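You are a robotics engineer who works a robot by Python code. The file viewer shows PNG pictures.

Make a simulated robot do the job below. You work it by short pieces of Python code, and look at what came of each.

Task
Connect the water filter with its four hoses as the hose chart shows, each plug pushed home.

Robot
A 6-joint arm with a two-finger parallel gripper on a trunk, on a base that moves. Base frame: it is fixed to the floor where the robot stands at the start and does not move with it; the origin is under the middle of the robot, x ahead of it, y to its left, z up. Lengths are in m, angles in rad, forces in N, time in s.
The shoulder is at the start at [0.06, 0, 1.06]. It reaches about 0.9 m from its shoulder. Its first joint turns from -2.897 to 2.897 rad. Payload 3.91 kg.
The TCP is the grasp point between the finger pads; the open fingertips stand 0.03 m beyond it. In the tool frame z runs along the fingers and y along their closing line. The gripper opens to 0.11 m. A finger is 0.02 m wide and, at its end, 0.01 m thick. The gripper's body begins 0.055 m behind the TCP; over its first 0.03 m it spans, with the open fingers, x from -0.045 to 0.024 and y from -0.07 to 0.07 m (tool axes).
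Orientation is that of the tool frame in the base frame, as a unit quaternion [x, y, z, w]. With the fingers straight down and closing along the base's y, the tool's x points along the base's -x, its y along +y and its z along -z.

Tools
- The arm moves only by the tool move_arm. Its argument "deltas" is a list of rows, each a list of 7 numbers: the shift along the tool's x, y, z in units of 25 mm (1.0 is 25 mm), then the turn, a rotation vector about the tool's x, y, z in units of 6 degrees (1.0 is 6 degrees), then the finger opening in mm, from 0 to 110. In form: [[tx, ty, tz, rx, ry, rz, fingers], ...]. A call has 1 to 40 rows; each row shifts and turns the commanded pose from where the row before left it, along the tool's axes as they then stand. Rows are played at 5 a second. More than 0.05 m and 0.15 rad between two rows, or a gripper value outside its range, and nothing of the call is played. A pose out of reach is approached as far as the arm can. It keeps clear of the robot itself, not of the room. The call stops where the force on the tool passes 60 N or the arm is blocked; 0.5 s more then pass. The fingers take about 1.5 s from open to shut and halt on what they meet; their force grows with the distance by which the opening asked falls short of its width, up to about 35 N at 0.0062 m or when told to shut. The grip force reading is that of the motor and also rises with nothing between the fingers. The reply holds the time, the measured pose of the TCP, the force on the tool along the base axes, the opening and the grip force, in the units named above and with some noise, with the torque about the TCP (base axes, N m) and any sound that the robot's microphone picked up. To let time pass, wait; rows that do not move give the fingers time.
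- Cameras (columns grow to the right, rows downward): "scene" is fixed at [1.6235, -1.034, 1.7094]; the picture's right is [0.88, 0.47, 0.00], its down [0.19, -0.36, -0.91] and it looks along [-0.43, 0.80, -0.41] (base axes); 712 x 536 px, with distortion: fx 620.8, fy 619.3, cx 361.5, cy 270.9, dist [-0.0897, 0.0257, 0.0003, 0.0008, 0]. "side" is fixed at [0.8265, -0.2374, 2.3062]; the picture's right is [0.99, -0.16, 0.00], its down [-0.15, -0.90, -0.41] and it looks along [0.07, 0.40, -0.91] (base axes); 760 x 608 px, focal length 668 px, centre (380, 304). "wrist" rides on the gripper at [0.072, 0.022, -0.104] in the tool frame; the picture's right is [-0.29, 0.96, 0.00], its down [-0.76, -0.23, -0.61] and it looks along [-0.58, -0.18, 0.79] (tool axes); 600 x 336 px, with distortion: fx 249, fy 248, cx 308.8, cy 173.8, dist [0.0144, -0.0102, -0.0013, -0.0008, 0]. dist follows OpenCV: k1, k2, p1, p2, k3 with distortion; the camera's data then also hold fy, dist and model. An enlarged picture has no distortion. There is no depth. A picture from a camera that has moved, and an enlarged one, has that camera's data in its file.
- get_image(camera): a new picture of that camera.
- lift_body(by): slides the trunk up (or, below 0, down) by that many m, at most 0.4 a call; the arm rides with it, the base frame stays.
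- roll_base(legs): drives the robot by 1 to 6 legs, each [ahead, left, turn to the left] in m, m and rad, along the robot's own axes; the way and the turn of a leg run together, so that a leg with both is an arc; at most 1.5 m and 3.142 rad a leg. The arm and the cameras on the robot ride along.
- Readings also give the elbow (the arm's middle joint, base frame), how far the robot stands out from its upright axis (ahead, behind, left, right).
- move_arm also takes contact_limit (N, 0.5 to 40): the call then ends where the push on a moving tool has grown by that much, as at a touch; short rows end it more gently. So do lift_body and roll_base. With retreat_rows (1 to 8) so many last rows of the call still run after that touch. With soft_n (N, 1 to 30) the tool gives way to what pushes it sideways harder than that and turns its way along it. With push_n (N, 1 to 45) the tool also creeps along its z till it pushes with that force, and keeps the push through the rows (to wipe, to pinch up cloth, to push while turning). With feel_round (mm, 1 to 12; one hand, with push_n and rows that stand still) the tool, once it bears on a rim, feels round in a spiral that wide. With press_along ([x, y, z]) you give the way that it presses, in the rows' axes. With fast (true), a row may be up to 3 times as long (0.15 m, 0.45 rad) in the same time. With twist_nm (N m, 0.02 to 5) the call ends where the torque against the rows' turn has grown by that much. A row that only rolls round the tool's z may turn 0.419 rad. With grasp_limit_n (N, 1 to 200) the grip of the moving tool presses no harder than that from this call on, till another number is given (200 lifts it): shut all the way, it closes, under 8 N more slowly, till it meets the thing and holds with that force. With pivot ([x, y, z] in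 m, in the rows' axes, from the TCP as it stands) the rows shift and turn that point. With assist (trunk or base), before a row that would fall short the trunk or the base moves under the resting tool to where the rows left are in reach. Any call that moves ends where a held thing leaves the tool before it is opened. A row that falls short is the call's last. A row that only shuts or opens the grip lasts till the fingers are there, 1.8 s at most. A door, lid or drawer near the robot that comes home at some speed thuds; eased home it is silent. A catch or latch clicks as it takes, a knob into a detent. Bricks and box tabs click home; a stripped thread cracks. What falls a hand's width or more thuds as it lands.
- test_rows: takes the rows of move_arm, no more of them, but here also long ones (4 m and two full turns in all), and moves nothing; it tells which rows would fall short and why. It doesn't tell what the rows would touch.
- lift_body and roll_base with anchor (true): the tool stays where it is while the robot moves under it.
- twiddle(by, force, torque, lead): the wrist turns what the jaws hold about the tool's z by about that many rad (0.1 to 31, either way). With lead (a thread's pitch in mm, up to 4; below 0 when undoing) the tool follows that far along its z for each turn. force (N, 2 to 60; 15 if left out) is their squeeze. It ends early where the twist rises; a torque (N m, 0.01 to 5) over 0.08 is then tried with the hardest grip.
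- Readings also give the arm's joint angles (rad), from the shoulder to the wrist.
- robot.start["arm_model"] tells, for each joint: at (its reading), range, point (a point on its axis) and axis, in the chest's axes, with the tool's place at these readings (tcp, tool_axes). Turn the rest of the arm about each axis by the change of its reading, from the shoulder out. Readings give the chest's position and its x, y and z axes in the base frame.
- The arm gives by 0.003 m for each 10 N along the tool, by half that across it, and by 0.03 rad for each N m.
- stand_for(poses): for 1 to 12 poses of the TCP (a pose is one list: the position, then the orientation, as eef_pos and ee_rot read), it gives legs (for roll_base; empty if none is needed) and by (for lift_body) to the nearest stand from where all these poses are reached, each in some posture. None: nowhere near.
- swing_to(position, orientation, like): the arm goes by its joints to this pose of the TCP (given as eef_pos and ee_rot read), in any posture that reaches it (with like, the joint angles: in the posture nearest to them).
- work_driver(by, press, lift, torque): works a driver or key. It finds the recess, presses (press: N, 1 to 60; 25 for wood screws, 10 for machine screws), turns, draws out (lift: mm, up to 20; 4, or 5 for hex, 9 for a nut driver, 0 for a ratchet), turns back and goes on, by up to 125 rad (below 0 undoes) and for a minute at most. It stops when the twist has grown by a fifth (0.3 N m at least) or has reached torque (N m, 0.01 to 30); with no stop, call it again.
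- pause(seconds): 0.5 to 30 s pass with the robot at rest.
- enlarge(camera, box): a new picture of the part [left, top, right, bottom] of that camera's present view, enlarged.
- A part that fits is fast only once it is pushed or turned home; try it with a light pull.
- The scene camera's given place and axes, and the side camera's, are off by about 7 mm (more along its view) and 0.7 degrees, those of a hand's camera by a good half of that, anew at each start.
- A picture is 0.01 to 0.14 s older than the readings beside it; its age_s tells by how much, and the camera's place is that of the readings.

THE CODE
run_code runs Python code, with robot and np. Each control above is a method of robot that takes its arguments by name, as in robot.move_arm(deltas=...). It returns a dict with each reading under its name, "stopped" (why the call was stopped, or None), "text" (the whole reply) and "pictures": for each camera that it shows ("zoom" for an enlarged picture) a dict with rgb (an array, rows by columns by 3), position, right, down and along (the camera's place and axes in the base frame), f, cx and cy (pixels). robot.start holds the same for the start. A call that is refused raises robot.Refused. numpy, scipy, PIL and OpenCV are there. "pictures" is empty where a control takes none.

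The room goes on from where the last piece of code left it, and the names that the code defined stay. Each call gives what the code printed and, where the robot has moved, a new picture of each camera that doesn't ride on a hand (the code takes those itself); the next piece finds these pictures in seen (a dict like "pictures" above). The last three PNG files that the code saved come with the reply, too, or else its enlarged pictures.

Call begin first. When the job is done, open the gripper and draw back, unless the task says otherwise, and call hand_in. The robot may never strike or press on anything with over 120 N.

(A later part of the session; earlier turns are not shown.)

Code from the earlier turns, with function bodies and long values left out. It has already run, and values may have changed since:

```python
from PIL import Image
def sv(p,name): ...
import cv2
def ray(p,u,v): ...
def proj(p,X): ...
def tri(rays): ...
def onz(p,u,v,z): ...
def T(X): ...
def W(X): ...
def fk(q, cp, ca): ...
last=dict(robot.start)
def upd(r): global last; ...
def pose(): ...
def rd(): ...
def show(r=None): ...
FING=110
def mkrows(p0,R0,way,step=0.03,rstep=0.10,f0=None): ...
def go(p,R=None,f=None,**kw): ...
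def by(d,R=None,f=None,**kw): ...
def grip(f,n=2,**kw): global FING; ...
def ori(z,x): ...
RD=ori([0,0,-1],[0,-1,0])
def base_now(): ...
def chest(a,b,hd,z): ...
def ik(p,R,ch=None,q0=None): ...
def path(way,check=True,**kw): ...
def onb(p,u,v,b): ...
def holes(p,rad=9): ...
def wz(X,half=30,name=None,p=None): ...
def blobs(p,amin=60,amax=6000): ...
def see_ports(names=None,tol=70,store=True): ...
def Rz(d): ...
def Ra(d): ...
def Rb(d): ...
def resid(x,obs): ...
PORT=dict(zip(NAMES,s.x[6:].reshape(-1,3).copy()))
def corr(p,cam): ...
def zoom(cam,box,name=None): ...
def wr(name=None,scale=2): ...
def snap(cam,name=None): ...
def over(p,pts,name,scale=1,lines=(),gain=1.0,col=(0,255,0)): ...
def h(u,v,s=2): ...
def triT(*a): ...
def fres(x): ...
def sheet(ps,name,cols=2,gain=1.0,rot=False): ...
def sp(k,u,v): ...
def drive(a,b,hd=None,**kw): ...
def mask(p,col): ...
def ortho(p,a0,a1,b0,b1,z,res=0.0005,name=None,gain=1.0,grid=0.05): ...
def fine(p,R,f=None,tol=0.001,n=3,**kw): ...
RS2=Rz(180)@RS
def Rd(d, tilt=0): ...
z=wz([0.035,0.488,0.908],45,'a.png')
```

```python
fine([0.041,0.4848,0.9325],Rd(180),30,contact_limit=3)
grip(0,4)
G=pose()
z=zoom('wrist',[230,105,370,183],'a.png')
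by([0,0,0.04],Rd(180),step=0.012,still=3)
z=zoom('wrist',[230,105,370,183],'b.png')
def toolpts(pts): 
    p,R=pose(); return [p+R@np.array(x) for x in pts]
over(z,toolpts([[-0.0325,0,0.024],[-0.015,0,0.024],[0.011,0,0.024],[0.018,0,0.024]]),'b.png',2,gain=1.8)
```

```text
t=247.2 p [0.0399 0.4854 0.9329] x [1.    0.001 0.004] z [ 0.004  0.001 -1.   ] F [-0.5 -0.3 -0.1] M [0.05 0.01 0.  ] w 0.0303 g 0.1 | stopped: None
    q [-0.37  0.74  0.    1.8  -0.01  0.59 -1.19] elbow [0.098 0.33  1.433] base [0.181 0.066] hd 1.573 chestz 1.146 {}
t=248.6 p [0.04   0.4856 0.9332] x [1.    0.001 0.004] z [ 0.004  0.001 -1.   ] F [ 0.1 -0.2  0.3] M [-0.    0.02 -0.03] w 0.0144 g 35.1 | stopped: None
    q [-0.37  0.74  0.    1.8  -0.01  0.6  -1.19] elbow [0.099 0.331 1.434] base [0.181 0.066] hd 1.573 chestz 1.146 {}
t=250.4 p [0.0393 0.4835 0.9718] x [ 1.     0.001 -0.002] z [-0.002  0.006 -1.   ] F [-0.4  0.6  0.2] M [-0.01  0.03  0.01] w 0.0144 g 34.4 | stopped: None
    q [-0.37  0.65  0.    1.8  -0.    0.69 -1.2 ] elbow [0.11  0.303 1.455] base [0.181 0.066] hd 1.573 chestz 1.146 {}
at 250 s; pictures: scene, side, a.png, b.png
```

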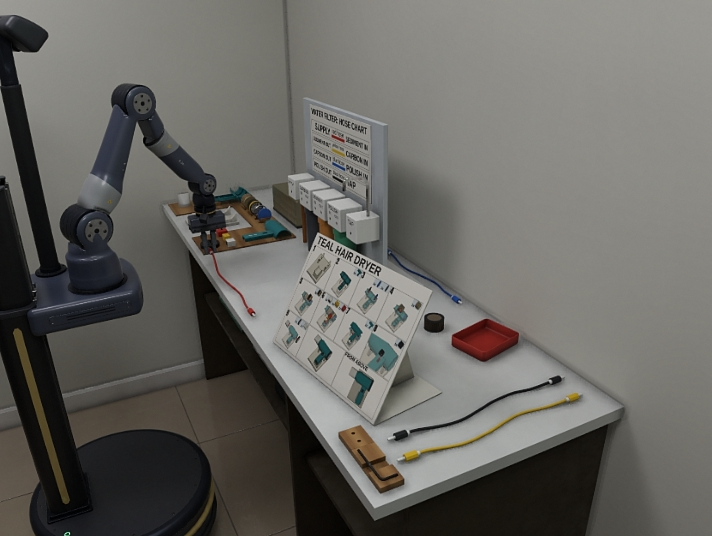

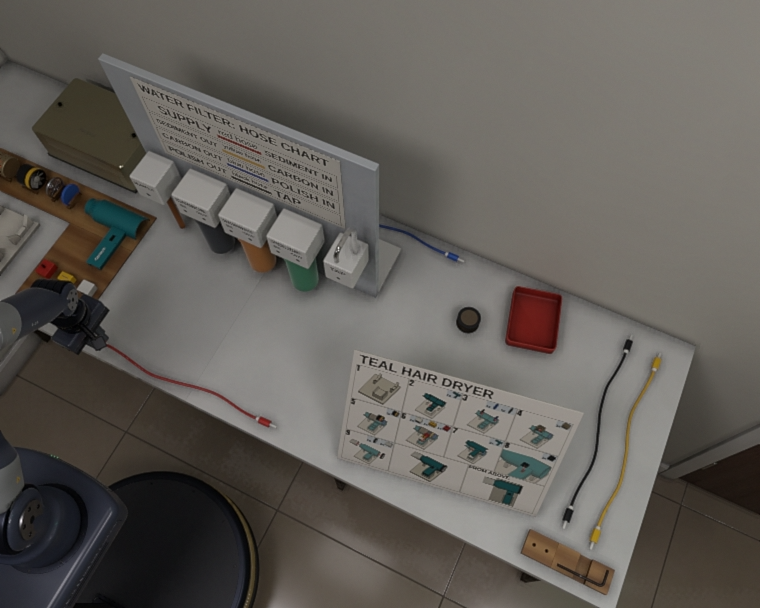

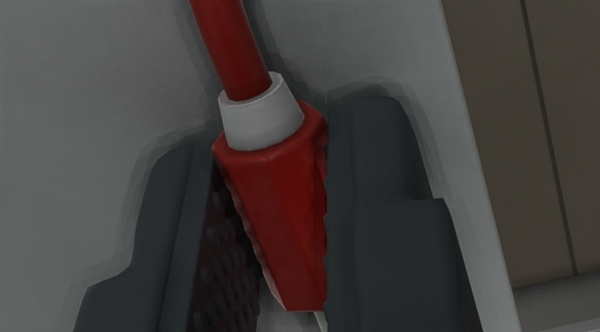

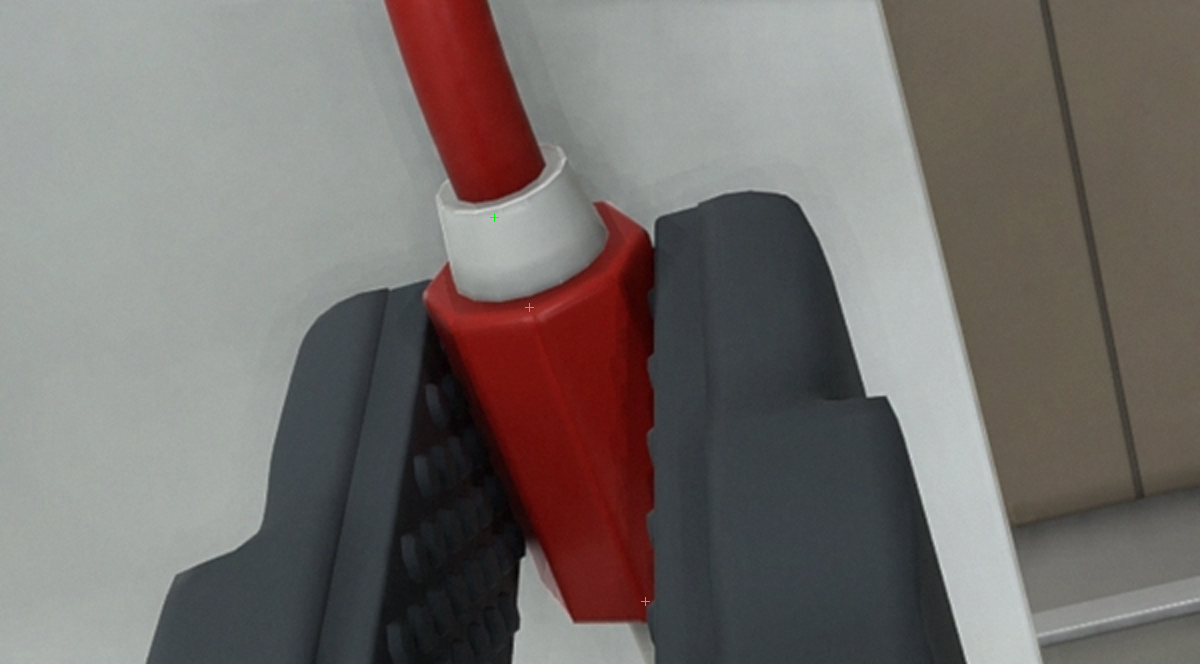

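```python
path([([0.04,0.56,1.03],Rd(165)),([0.035,0.64,1.09],Rd(130)),([0.0216,0.71,1.124],Rd(89.7))],step=0.015,rstep=0.08)
drive(0.18,0.15,anchor=True)
wr('a.png'); zoom('scene',[190,140,390,340],'b.png');
```

```text
t=256.3 p [0.0221 0.7091 1.1241] x [-0.005 -1.     0.006] z [ 0.003 -0.006 -1.   ] F [-0.4  0.9  0.7] M [ 0.   -0.04  0.02] w 0.0144 g 35.0 | stopped: None
    q [-0.26  0.94  0.    0.7   0.    1.5   0.27] elbow [0.108 0.389 1.384] base [0.181 0.066] hd 1.573 chestz 1.146 {}
t=258.8 p [0.0212 0.7087 1.1245] x [-0.002 -1.     0.006] z [ 0.003 -0.006 -1.   ] F [-0.2 -0.2 -0.3] M [0.01 0.04 0.04] w 0.0144 g 35.2 | stopped: None
    q [-0.3   0.7   0.    1.13  0.    1.32  0.3 ] elbow [0.116 0.406 1.445] base [0.181 0.145] hd 1.579 chestz 1.145 {}
at 259 s; pictures: scene, side, a.png, b.png
```

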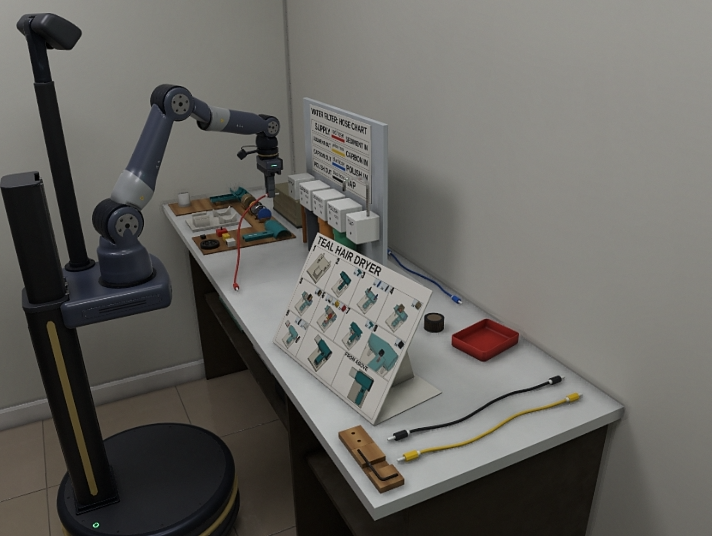

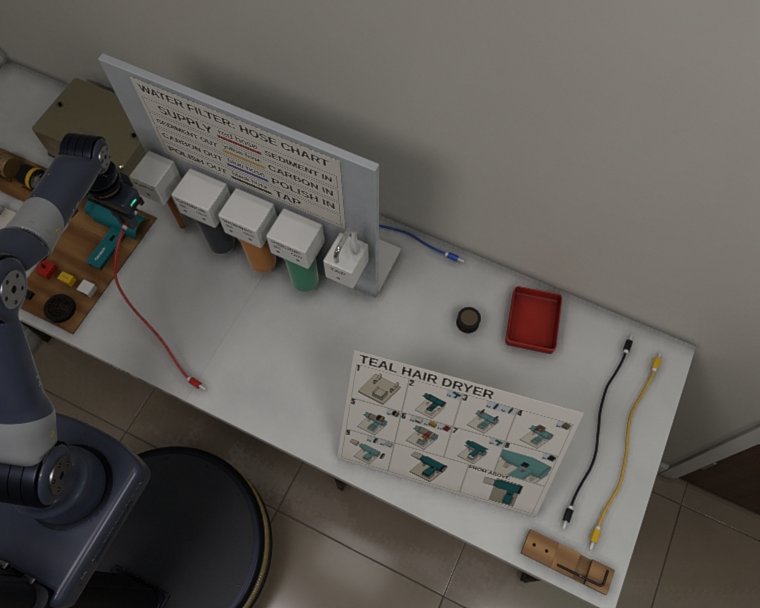

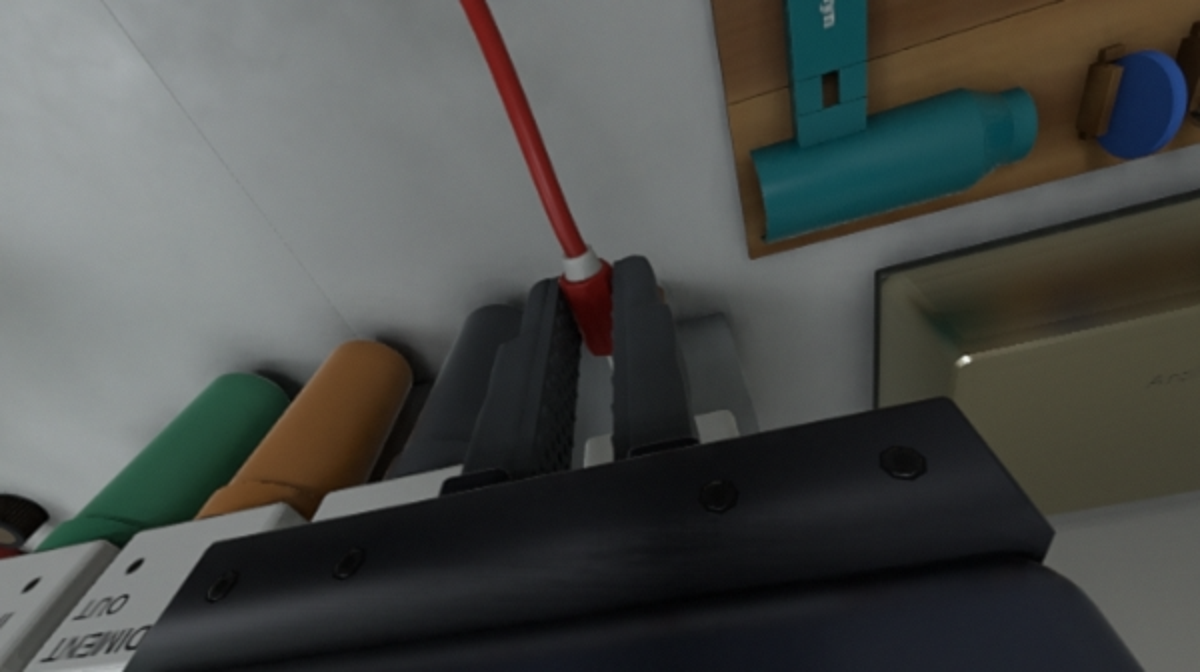

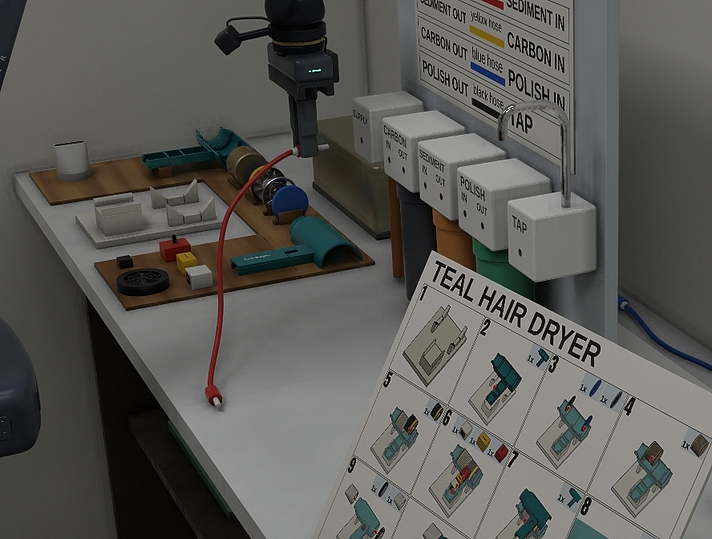

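```python
def fz(cam,X,half,name=None):
    p=snap(cam); u,v=proj(p,W(X))[0]; H,Wd=p['rgb'].shape[:2]; hw=half*Wd/H
    u=min(max(u,hw),Wd-hw); v=min(max(v,half),H-half)
    return zoom(cam,[u-hw,v-half,u+hw,v+half],name)
def circ(c,ax,r,n=24):
    ax=np.array(ax,float); e1=np.cross(ax,[0.01,0.02,1]); e1/=np.linalg.norm(e1); e2=np.cross(ax,e1)
    return [np.array(c)+r*(np.cos(t)*e1+np.sin(t)*e2) for t in np.linspace(0,2*np.pi,n+1)]
def draw(p,lines,gain=1.5,cols=None):
    im=np.ascontiguousarray(np.clip(p['rgb'].astype(float)*gain,0,255).astype(np.uint8))
    for i,L in enumerate(lines):
        uv=proj(p,W(np.array(L)))
        cv2.polylines(im,[np.round(uv*16).astype(np.int32)],False,cols[i] if cols else (0,255,0),1,cv2.LINE_AA,4)
    return im
HOLD=dict(tip=np.array([-0.030,0,0.0245]),ax=np.array([-1.,0,0]))
def tipnow():
    p,R=pose(); return p+R@HOLD['tip'],R@HOLD['ax']
def aim(port,name='a.png',half=14,wire=True):
    X=PORT[port]; t,ax=tipnow(); ims=[]; out=[]
    for cam,hh in (('scene',half*0.85),('side',half*1.1)):
        z=fz(cam,X-[0,0.012,0],hh); out.append(z)
        L=[circ(X,[0,1,0],0.0045),[t,t-ax*0.003],[t-ax*0.046,t-ax*0.056]] if wire else []
        ims.append(draw(z,L,1.5,[(0,255,0),(255,0,255),(255,0,255)]))
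        print(cam,'hole px',proj(z,W(X))[0].round(0),'tip px',proj(z,W(t))[0].round(0),'mm/px %.3f'%(1000*np.linalg.norm(W(X)-z['position'])/z['f']))
    H=max(i.shape[0] for i in ims)
    Image.fromarray(np.hstack([np.pad(i,((0,H-i.shape[0]),(0,0),(0,0))) for i in ims])).save(name)
    print('tip-port',(t-X)*1000,'axis',ax)
    return out
def tip_to(X,R,**kw): return fine(np.array(X)-R@HOLD['tip'],R,**kw)
RI=Rd(89.7)
tip_to(PORT['SUP']-[0,0.006,0],RI,contact_limit=3)
zz=aim('SUP')
z=zoom('wrist',[230,120,390,210]); 
Image.fromarray(cv2.resize(draw(z,[circ(PORT['SUP'],[0,1,0],0.0035)],2),None,fx=2,fy=2)).save('b.png')
```

```text
t=262.1 p [0.021  0.7494 1.1233] x [-0.007 -1.     0.003] z [-0.004 -0.003 -1.   ] F [-0.8  0.3 -0.4] M [-0.    0.02  0.01] w 0.0144 g 35.3 | stopped: None
    q [-0.28  0.8   0.    0.95  0.    1.39  0.29] elbow [0.114 0.435 1.419] base [0.181 0.145] hd 1.579 chestz 1.145 {}
scene hole px [404. 261.] tip px [378. 267.] mm/px 0.228
side hole px [430. 240.] tip px [403. 276.] mm/px 0.142
tip-port [-0.523  -6.0435 -0.5474] axis [ 0.0067  1.     -0.0026]
at 262 s; pictures: scene, side, a.png, b.png
```

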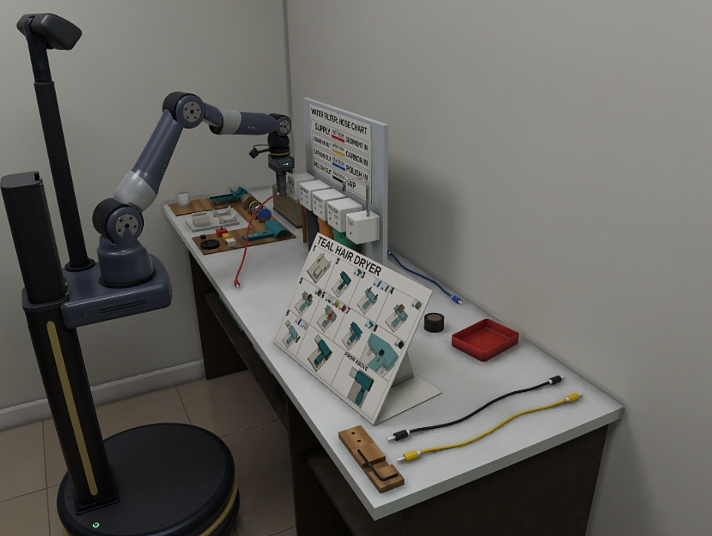

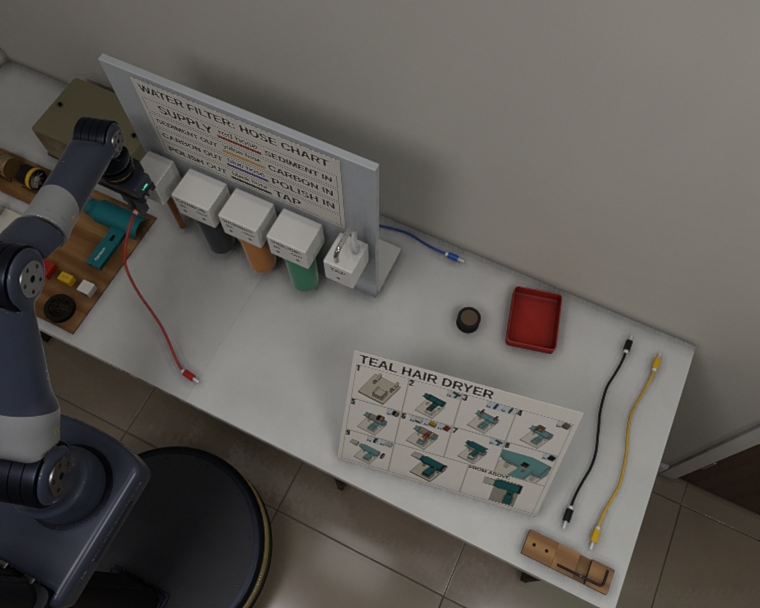

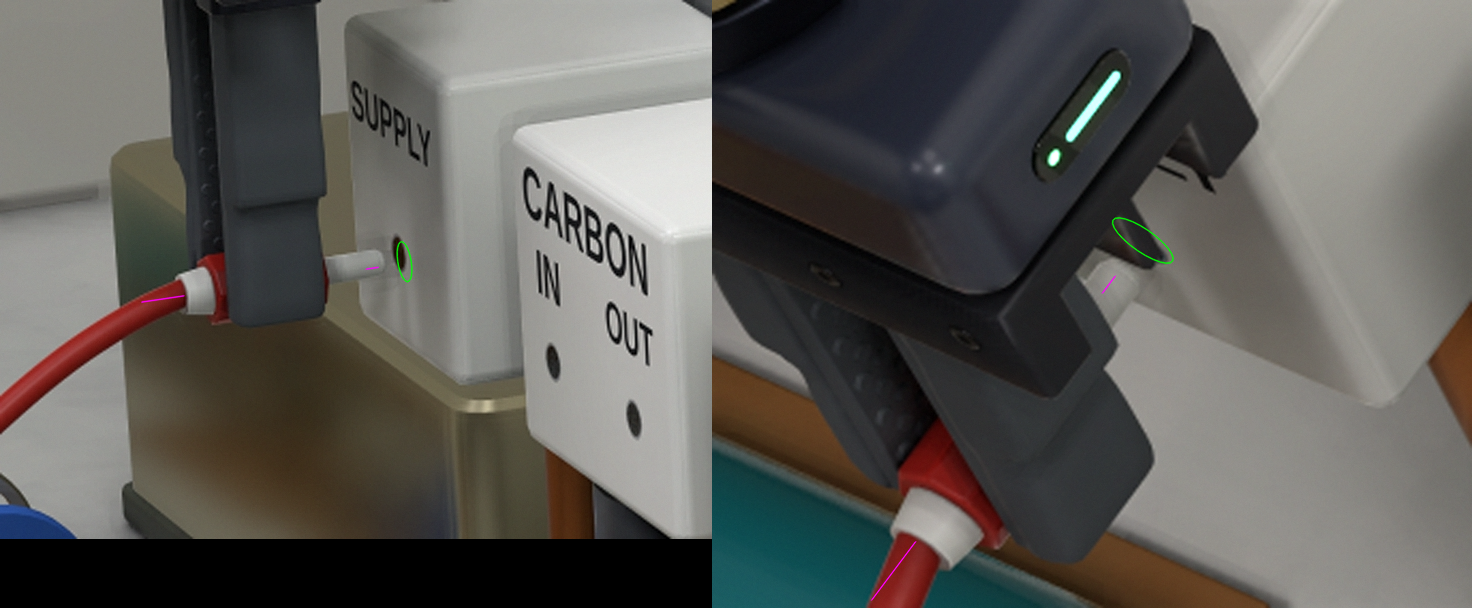

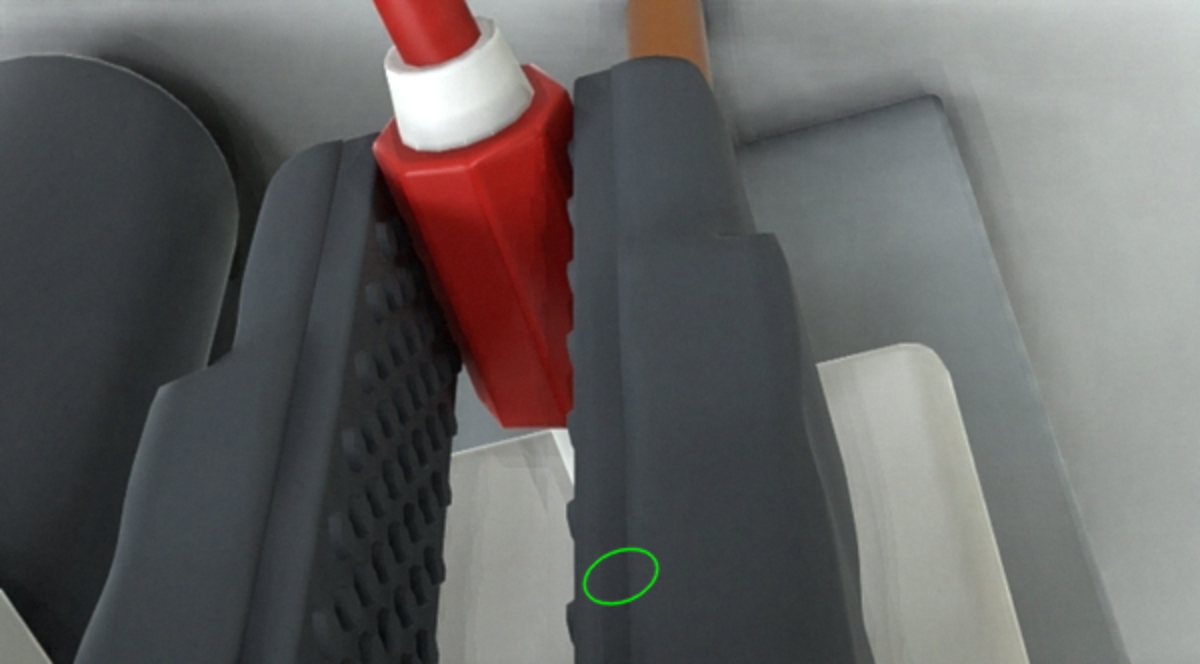

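```python
def step(d,lim=None,still=3,**kw):
    # pure relative step in table axes, keeps the commanded orientation
    p,R=pose(); d=np.array(d,float); n=max(1,int(np.ceil(np.linalg.norm(d)/0.002)))
    rows=[[float(x) for x in R.T@d/n/0.025]+[0,0,0,FING]]*n+[[0,0,0,0,0,0,FING]]*still
    if lim: kw['contact_limit']=lim
    r=upd(robot.move_arm(deltas=rows,**kw)); return r
def rep(port):
    t,ax=tipnow(); extra=[l for l in last['text'].split('\n') if not any(l.startswith(k) for k in ('clock','eef_pos','ee_rot','force','ft_torque','gripper_width','grasp_force','joint','elbow','trunk','robot x','stands','chest'))]
    print('tip-port mm',((t-PORT[port])*1000).round(1),'F',T(last['force']).round(1),'M',T(last['ft_torque']).round(2),'w',last['gripper_width'],(last['stopped'] or '')[:30],[e[:150] for e in extra if not e.startswith('stopped')])
step([0,0,0.0015]); rep('SUP')
for i in range(5):
    r=step([0,0.003,0],lim=6); rep('SUP')
    if r['stopped']: break
zz=aim('SUP')
```

```text
tip-port mm [ 0.  -6.6  1.2] F [-0.1  0.3  0.1] M [-0.   -0.01  0.  ] w 0.0144  ['mean force: [0.33, 0.0, -0.07]']
tip-port mm [-0.5 -4.  -0.6] F [ 0.3 -0.8 -0.5] M [ 0.02  0.   -0.01] w 0.0144  ['mean force: [0.37, 0.16, -0.32]']
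tip-port mm [ 1.4 -1.5  0.8] F [-0.1  0.4  0.1] M [ 0.01 -0.02  0.02] w 0.0144  ['mean force: [-0.35, -0.25, -0.6]']
tip-port mm [-0.5  1.4  0.6] F [-2.8 -0.4 -0.5] M [0.04 0.04 0.04] w 0.0144  ['mean force: [-0.94, 0.24, -0.42]']
tip-port mm [-1.   3.   0.6] F [-2.5 -3.6  0.2] M [-0.06  0.05  0.07] w 0.0144  ['mean force: [-3.53, -0.58, -0.42]']
tip-port mm [-0.5  6.6  0.9] F [-2.  -2.7  2.5] M [-0.01  0.08  0.06] w 0.0144  ['mean force: [-3.02, -1.55, 1.33]']
scene hole px [404. 261.] tip px [430. 253.] mm/px 0.228
side hole px [430. 240.] tip px [453. 197.] mm/px 0.142
tip-port [-0.5114  6.5585  0.9251] axis [ 0.004   1.     -0.0036]
at 269 s; pictures: scene, side, a.png
```

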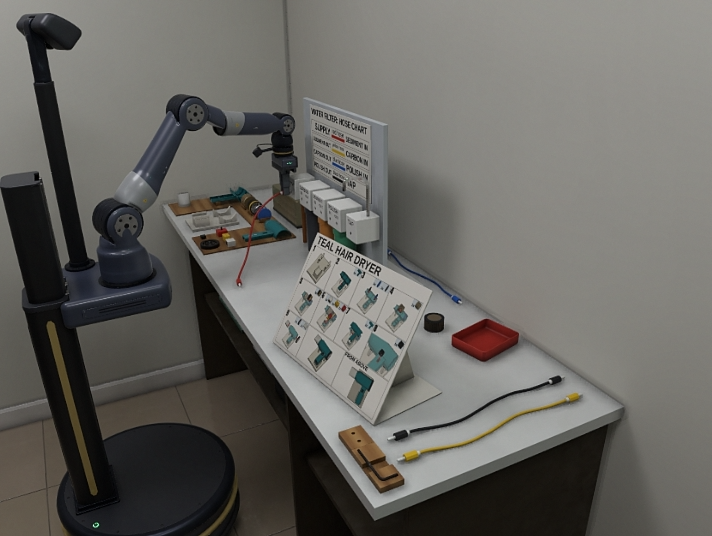

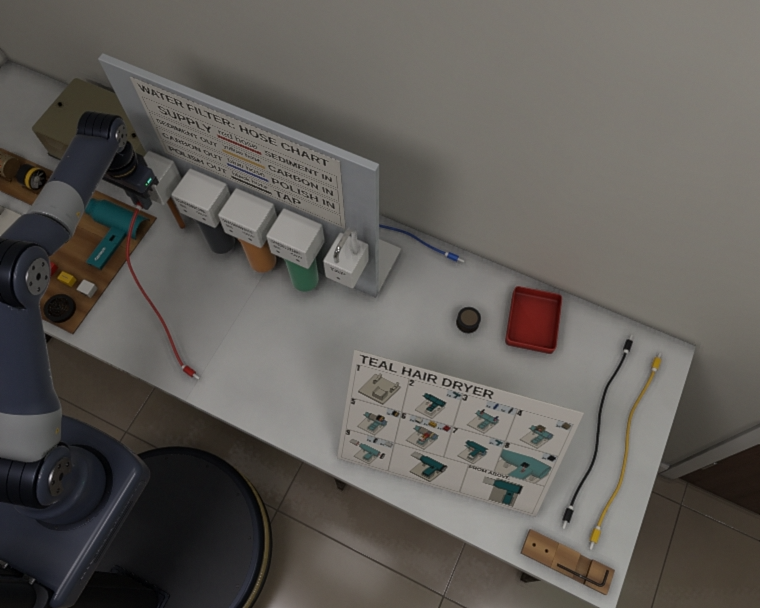

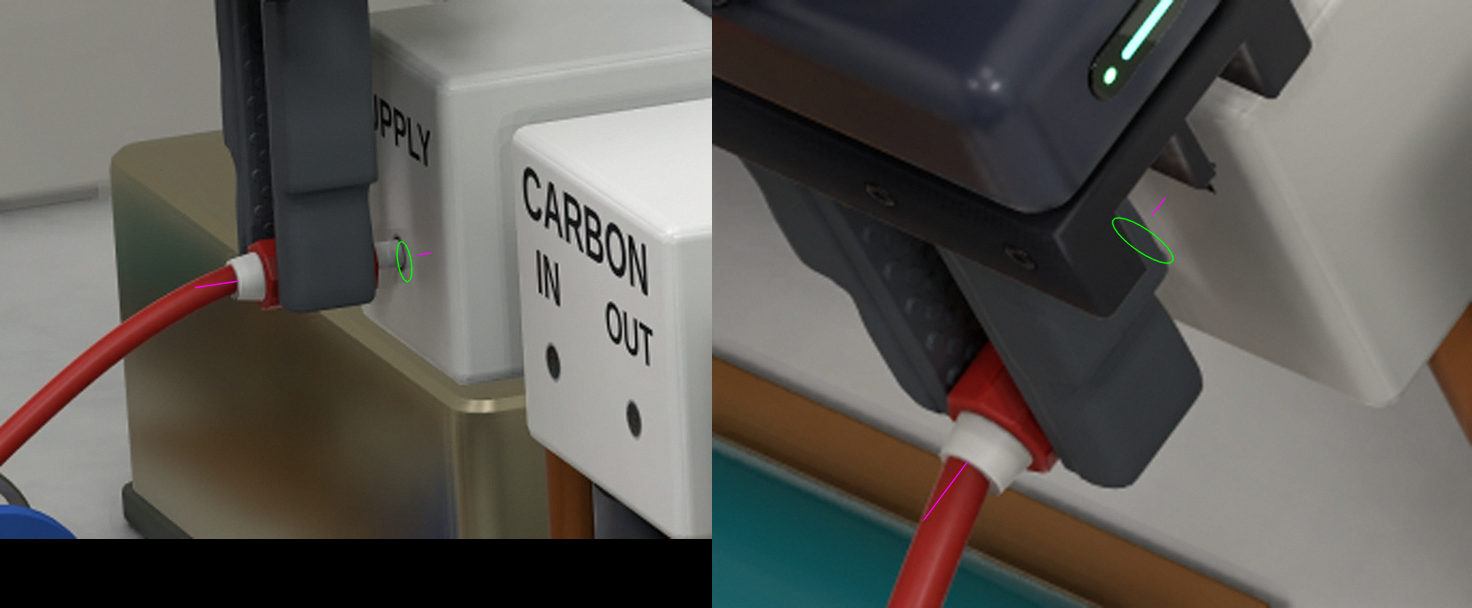

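```python
def mF():
    return T(last['mean force']) if 'mean force' in last else T(last['force'])
print(last.keys())
step([-0.0004,0,0.0002]); rep('SUP')
for i in range(12):
    r=step([0,0.0012,0]); rep('SUP')
    if r['stopped'] or mF()[1]<-20: break
zz=aim('SUP')
```

```text
dict_keys(['stopped', 'text', 'clock', 'eef_pos', 'ee_rot', 'force', 'mean force', 'ft_torque', 'gripper_width', 'grasp_force', 'joint angles', 'elbow', "joints allow a turn about the tool's z of", 'trunk travel left (down, up)', 'robot x, y, heading', 'stands out', 'chest position', 'chest axes', 'pictures'])
tip-port mm [-0.6  6.6  0.9] F [ 0.3 -2.  -0.8] M [-0.07 -0.01  0.04] w 0.0144  ['mean force: [-1.32, -1.54, -0.83]']
tip-port mm [-1.7  6.5  1.6] F [ 0.3 -3.8 -0.2] M [-0.03  0.01  0.03] w 0.0144  ['mean force: [-1.91, -3.47, -0.11]']
tip-port mm [-1.7  6.9  1.6] F [-1.2 -5.5  0.1] M [-0.12  0.04  0.08] w 0.0144  ['mean force: [-3.85, -3.63, 0.13]']
tip-port mm [-0.9  7.9  0.3] F [-0.5 -7.4  0.4] M [-0.11  0.03  0.03] w 0.0144  ['mean force: [-3.91, -5.46, 0.13]']
tip-port mm [-1.7  8.4  0.3] F [ 2.  -9.6 -2.2] M [-0.27 -0.05 -0.04] w 0.0144  ['mean force: [-4.4, -7.57, -2.24]']
tip-port mm [-1.7  8.6  0.3] F [  1.9 -10.3  -3. ] M [-0.32 -0.05 -0.05] w 0.0144  ['mean force: [-4.83, -9.05, -2.37]']
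tip-port mm [-1.3 10.2  0.6] F [ -0.3 -14.2  -0.3] M [-0.36  0.01  0.01] w 0.0144  ['mean force: [-7.63, -10.98, -0.42]']
tip-port mm [-0.5 12.2  0.6] F [ 1.7 -9.6 -0.2] M [-0.21  0.01  0.01] w 0.0144  ['mean force: [-5.56, -9.2, -0.02]', 'heard: snap']
tip-port mm [-0.7 13.9  0.2] F [  0.5 -10.5  -0.1] M [-0.24 -0.    0.  ] w 0.0144  ['mean force: [-5.06, -8.7, 0.17]']
tip-port mm [-0.7 14.4  0.2] F [  0.6 -10.8   0.3] M [-0.27 -0.02 -0.01] w 0.0144  ['mean force: [-5.93, -10.01, 0.02]']
tip-port mm [-0.8 14.3  0.3] F [  0.5 -12.1   0.3] M [-0.27  0.03  0.  ] w 0.0144  ['mean force: [-6.21, -10.76, 0.12]']
tip-port mm [-0.7 14.3  0.2] F [  0.2 -13.8   2. ] M [-0.32 -0.01  0.05] w 0.0144  ['mean force: [-8.36, -12.1, 1.87]']
tip-port mm [-0.8 14.3  0.1] F [  1.4 -18.    2.6] M [-0.33 -0.05  0.03] w 0.0144  ['mean force: [-9.5, -15.51, 2.26]']
scene hole px [404. 261.] tip px [462. 251.] mm/px 0.228
side hole px [430. 240.] tip px [486. 156.] mm/px 0.142
tip-port [-0.763  14.3256  0.1026] axis [ 0.0022  0.9999 -0.0144]
at 281 s; pictures: scene, side, a.png
```

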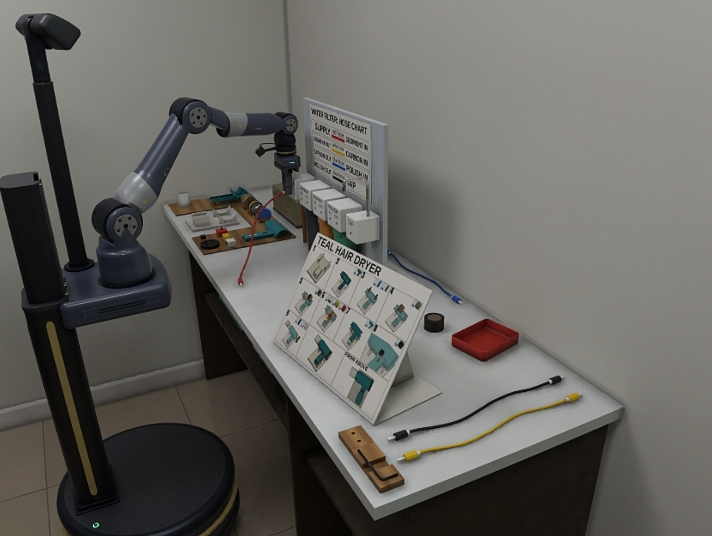

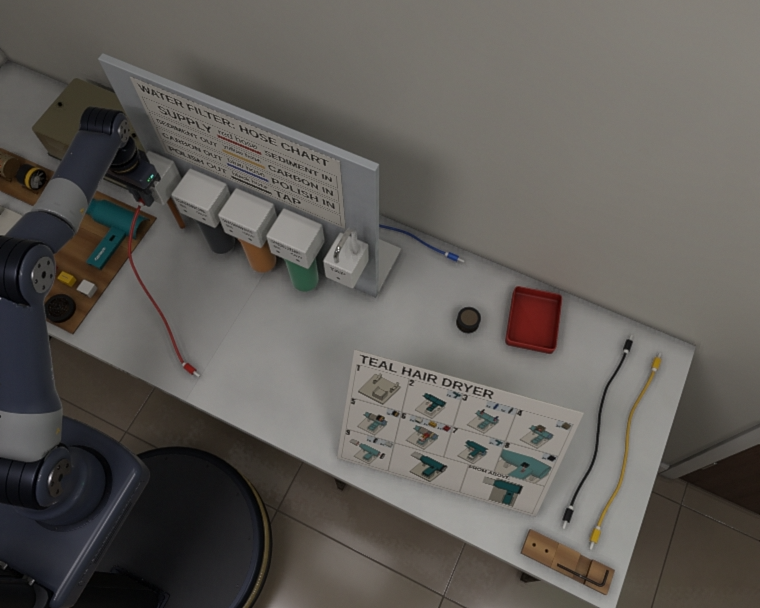

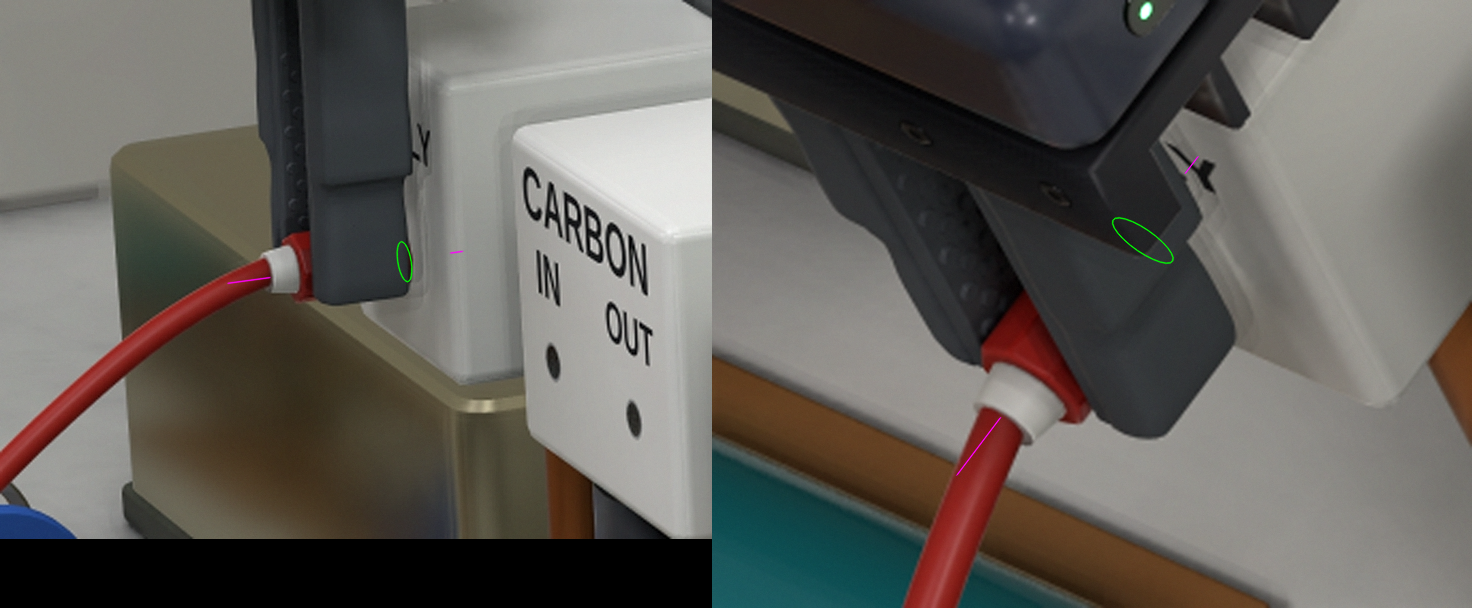

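```python
def unload(port,tol=1.5,n=6):
    for i in range(n):
        F=mF()
        if np.linalg.norm(F)<tol: break
        step(F*np.array([0.00013,0.00025,0.00025])); rep(port)
unload('SUP')
grip(34,3)
step([0,-0.012,0.03],still=1); show()
zz=aim('SUP',wire=False)
z=wz(PORT['SUP']-[0,0.012,0],35); Image.fromarray(cv2.resize(draw(z,[],1.8),None,fx=2,fy=2)).save('b.png')
```

```text
tip-port mm [-0.7 14.3  0.2] F [-2.  -5.8 -2.7] M [-0.23  0.03  0.08] w 0.0144  ['mean force: [-4.44, -4.29, -2.16]']
tip-port mm [-0.8 14.3  0.3] F [-0.6 -4.  -0.4] M [-0.18  0.02  0.02] w 0.0144  ['mean force: [-3.16, -2.54, -0.54]']
tip-port mm [-0.8 14.3  0.3] F [-0.1 -2.  -0.3] M [-0.14 -0.    0.02] w 0.0144  ['mean force: [-1.36, -2.08, -0.3]']
tip-port mm [-0.7 14.3  0.3] F [-0.2 -2.  -1. ] M [-0.13  0.02  0.05] w 0.0144  ['mean force: [-1.78, -2.15, -0.69]']
tip-port mm [-0.8 14.2  0.3] F [-0.8  2.4 -0.7] M [-0.02  0.06  0.07] w 0.0144  ['mean force: [0.01, 1.91, -0.22]']
tip-port mm [-0.8 14.2  0.3] F [-2.7 -0.7  0.6] M [0.   0.05 0.07] w 0.0144  ['mean force: [-2.17, 0.87, 0.05]']
t=287.6 p [0.0218 0.7695 1.1249] x [-0.002 -1.    -0.002] z [ 0.001  0.002 -1.   ] F [-0.6  0.4 -0.2] M [-0.01  0.01  0.01] w 0.0343 g 0.1 | stopped: None
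    q [-0.26  0.86  0.    0.85 -0.    1.43  0.28] elbow [0.112 0.45  1.407] base [0.181 0.145] hd 1.579 chestz 1.145 {}
t=291.5 p [0.0199 0.7583 1.1544] x [-0.004 -1.     0.   ] z [ 0.  0. -1.] F [ 0.3 -0.3  0.1] M [0.02 0.   0.01] w 0.0343 g 0.1 | stopped: None
    q [-0.27  0.81  0.    0.85 -0.    1.48  0.28] elbow [0.113 0.441 1.42 ] base [0.181 0.145] hd 1.579 chestz 1.145 {}
scene hole px [404. 261.] tip px [406. 125.] mm/px 0.228
side hole px [430. 240.] tip px [359.  87.] mm/px 0.142
tip-port [-1.5401  2.957  30.6315] axis [0.004 1.    0.   ]
at 292 s; pictures: scene, side, a.png, b.png
```

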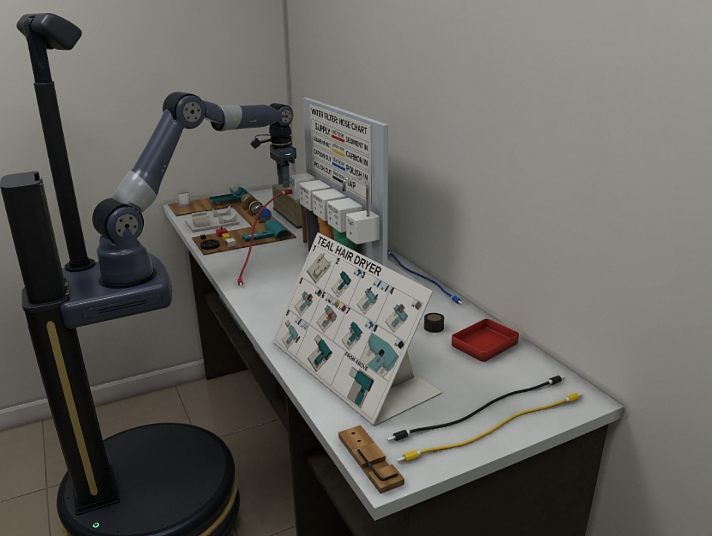

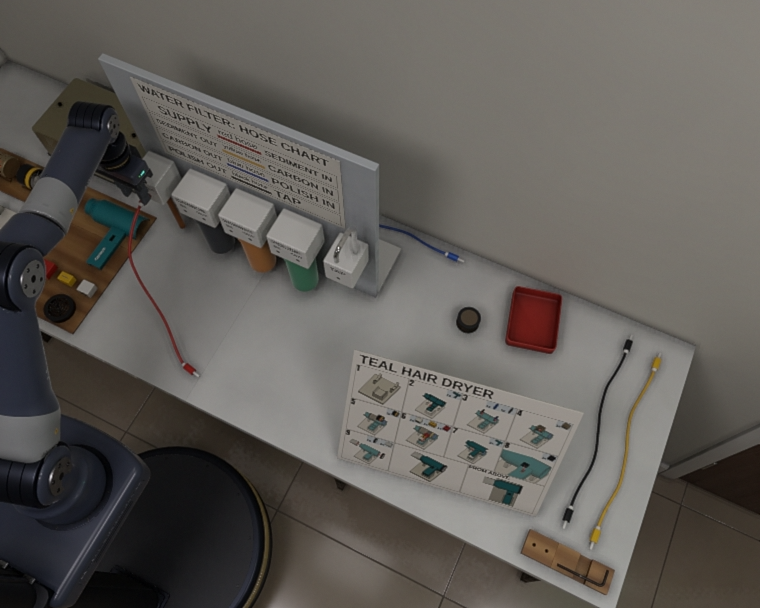

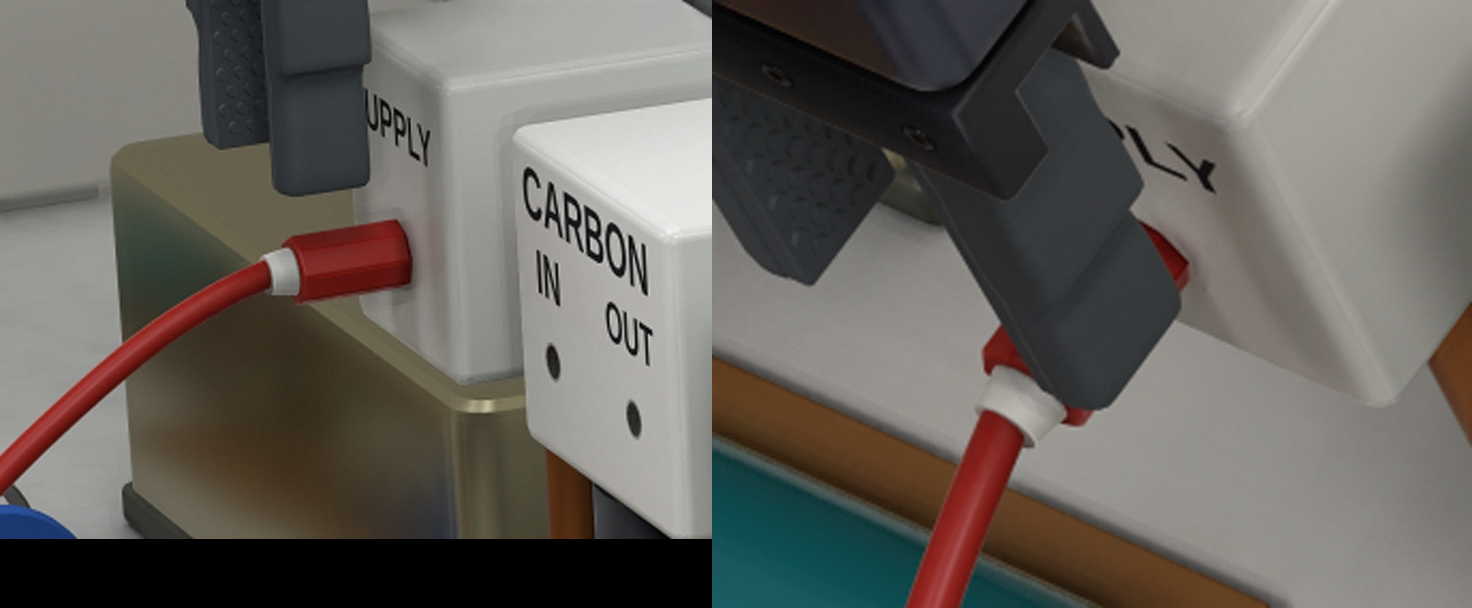

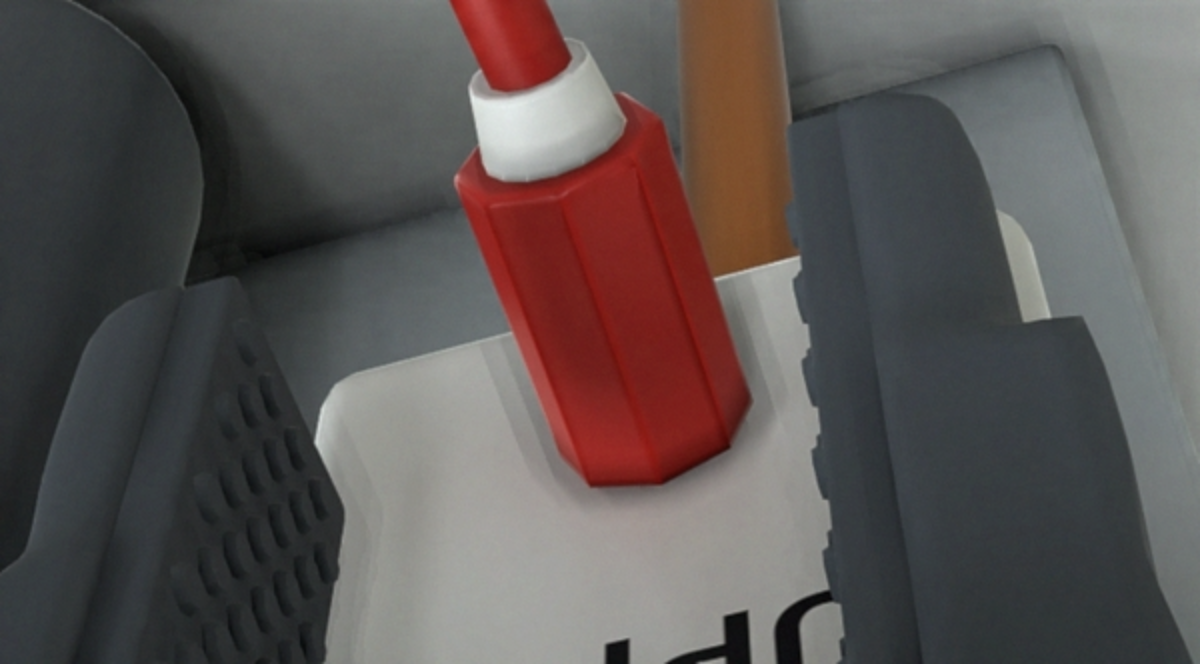

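```python
zA=zz[0]
fine([0.0212,0.764,1.1245],RI,30,contact_limit=3)
grip(0,4); rep('SUP')
for i in range(8):
    r=step([0,0.0012,0]); rep('SUP')
    if r['stopped'] or mF()[1]<-19: break
for i in range(8):
    F=mF()
    r=step([F[0]*0.0001,-0.001 if F[1]>-8 else -0.002,F[2]*0.0002]); rep('SUP')
    if mF()[1]>2.5: break
unload('SUP',2.5,2)
grip(34,3)
step([0,-0.008,0.03],still=1)
zz=aim('SUP',wire=False)
d=np.abs(zA['rgb'].astype(float)-zz[0]['rgb'].astype(float))
Image.fromarray(np.hstack([zz[0]['rgb'].astype(np.uint8),np.clip(d*4,0,255).astype(np.uint8)])).save('a.png')
```

```text
t=295.2 p [0.0206 0.7642 1.1249] x [-0.    -1.     0.001] z [ 0.002 -0.001 -1.   ] F [ 1.1 -0.2  0.7] M [-0.   -0.03  0.02] w 0.0304 g 0.0 | stopped: None
    q [-0.27  0.84  0.    0.87  0.    1.42  0.28] elbow [0.111 0.446 1.41 ] base [0.181 0.145] hd 1.579 chestz 1.145 {}
t=296.6 p [0.0209 0.7644 1.1249] x [-0.    -1.     0.004] z [ 0.003 -0.004 -1.   ] F [-0.2 -0.2 -0.8] M [-0.04  0.02  0.  ] w 0.0144 g 35.0 | stopped: None
    q [-0.27  0.84  0.    0.87  0.    1.43  0.28] elbow [0.111 0.445 1.41 ] base [0.181 0.145] hd 1.579 chestz 1.145 {}
tip-port mm [-0.6  8.9  1. ] F [-0.2 -0.2 -0.8] M [-0.04  0.02  0.  ] w 0.0144  ['mean force: [-0.14, 0.28, 0.0]']
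tip-port mm [-0.6  8.9  1. ] F [ 0.5 -2.3 -1. ] M [-0.02 -0.01  0.  ] w 0.0144  ['mean force: [-1.14, -1.88, -0.22]']
tip-port mm [-0.8  8.9  1. ] F [-0.6 -5.1 -1.2] M [-0.05 -0.03  0.03] w 0.0144  ['mean force: [-2.99, -3.34, 0.2]']
tip-port mm [-0.5  9.5  0.8] F [-1.9 -9.3  1.4] M [-0.15  0.04  0.06] w 0.0144  ['mean force: [-6.6, -6.66, 1.56]']
tip-port mm [-0.5  9.5  0.9] F [ -0.6 -10.2   0.9] M [-0.2   0.01 -0.01] w 0.0144  ['mean force: [-6.23, -8.61, 1.33]']
tip-port mm [-0.5  9.6  0.9] F [ -0.2 -14.6   1.1] M [-0.32  0.03 -0.03] w 0.0144  ['mean force: [-8.26, -11.13, 1.11]']
tip-port mm [-0.6  9.5  0.7] F [ -1.7 -17.1   3.3] M [-0.32  0.02 -0.01] w 0.0144  ['mean force: [-10.37, -13.72, 2.88]']
tip-port mm [-0.6  9.5  0.7] F [  0.2 -17.6   3.1] M [-0.31  0.02 -0.01] w 0.0144  ['mean force: [-10.65, -13.93, 2.86]']
tip-port mm [-0.8  9.6  0.7] F [ -0.5 -20.3   2.7] M [-0.39  0.02 -0.01] w 0.0144  ['mean force: [-11.49, -16.69, 3.22]']
tip-port mm [-0.8  9.6  0.7] F [ -0.8 -17.4   0.4] M [-0.37  0.02 -0.03] w 0.0144  ['mean force: [-10.17, -13.39, 1.12]']
tip-port mm [-0.7  9.6  0.7] F [ -0.7 -11.5   0.9] M [-0.36  0.03  0.  ] w 0.0144  ['mean force: [-8.12, -9.07, 1.27]']
tip-port mm [-0.7  9.7  0.8] F [-1.4 -6.9  1.5] M [-0.22  0.04  0.  ] w 0.0144  ['mean force: [-5.23, -4.72, 1.23]']
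tip-port mm [-0.8  9.6  0.8] F [-2.  -6.3  1.5] M [-0.17  0.05  0.  ] w 0.0144  ['mean force: [-4.92, -4.64, 1.33]']
tip-port mm [-0.6  9.6  0.8] F [-0.4 -5.4 -0.5] M [-0.16  0.02  0.01] w 0.0144  ['mean force: [-3.13, -3.34, 0.66]']
tip-port mm [-0.7  9.5  0.7] F [ 0.3 -0.9  0.1] M [-0.09 -0.01  0.  ] w 0.0144  ['mean force: [-1.2, -1.94, 0.01]']
tip-port mm [-0.8  9.6  0.8] F [-0.  -2.9 -0.3] M [-0.11  0.01 -0.01] w 0.0144  ['mean force: [-1.22, -1.68, -0.18]']
tip-port mm [-0.8  9.5  0.8] F [-2.1  2.1  0.1] M [-0.02  0.06  0.02] w 0.0144  ['mean force: [0.02, 1.64, -0.09]']
t=312.8 p [0.0208 0.7637 1.1247] x [-0.008 -1.     0.004] z [ 0.003 -0.004 -1.   ] F [-0.7 -0.2  0.1] M [ 0.01 -0.04 -0.03] w 0.0345 g 0.1 | stopped: None
    q [-0.27  0.84  0.    0.88  0.    1.43  0.28] elbow [0.113 0.447 1.408] base [0.181 0.145] hd 1.579 chestz 1.144 {}
scene hole px [404. 261.] tip px [392. 125.] mm/px 0.228
side hole px [430. 240.] tip px [351. 110.] mm/px 0.142
tip-port [ 0.198  -1.0623 31.7235] axis [ 0.0084  1.     -0.0036]
at 317 s; pictures: scene, side, a.png
```

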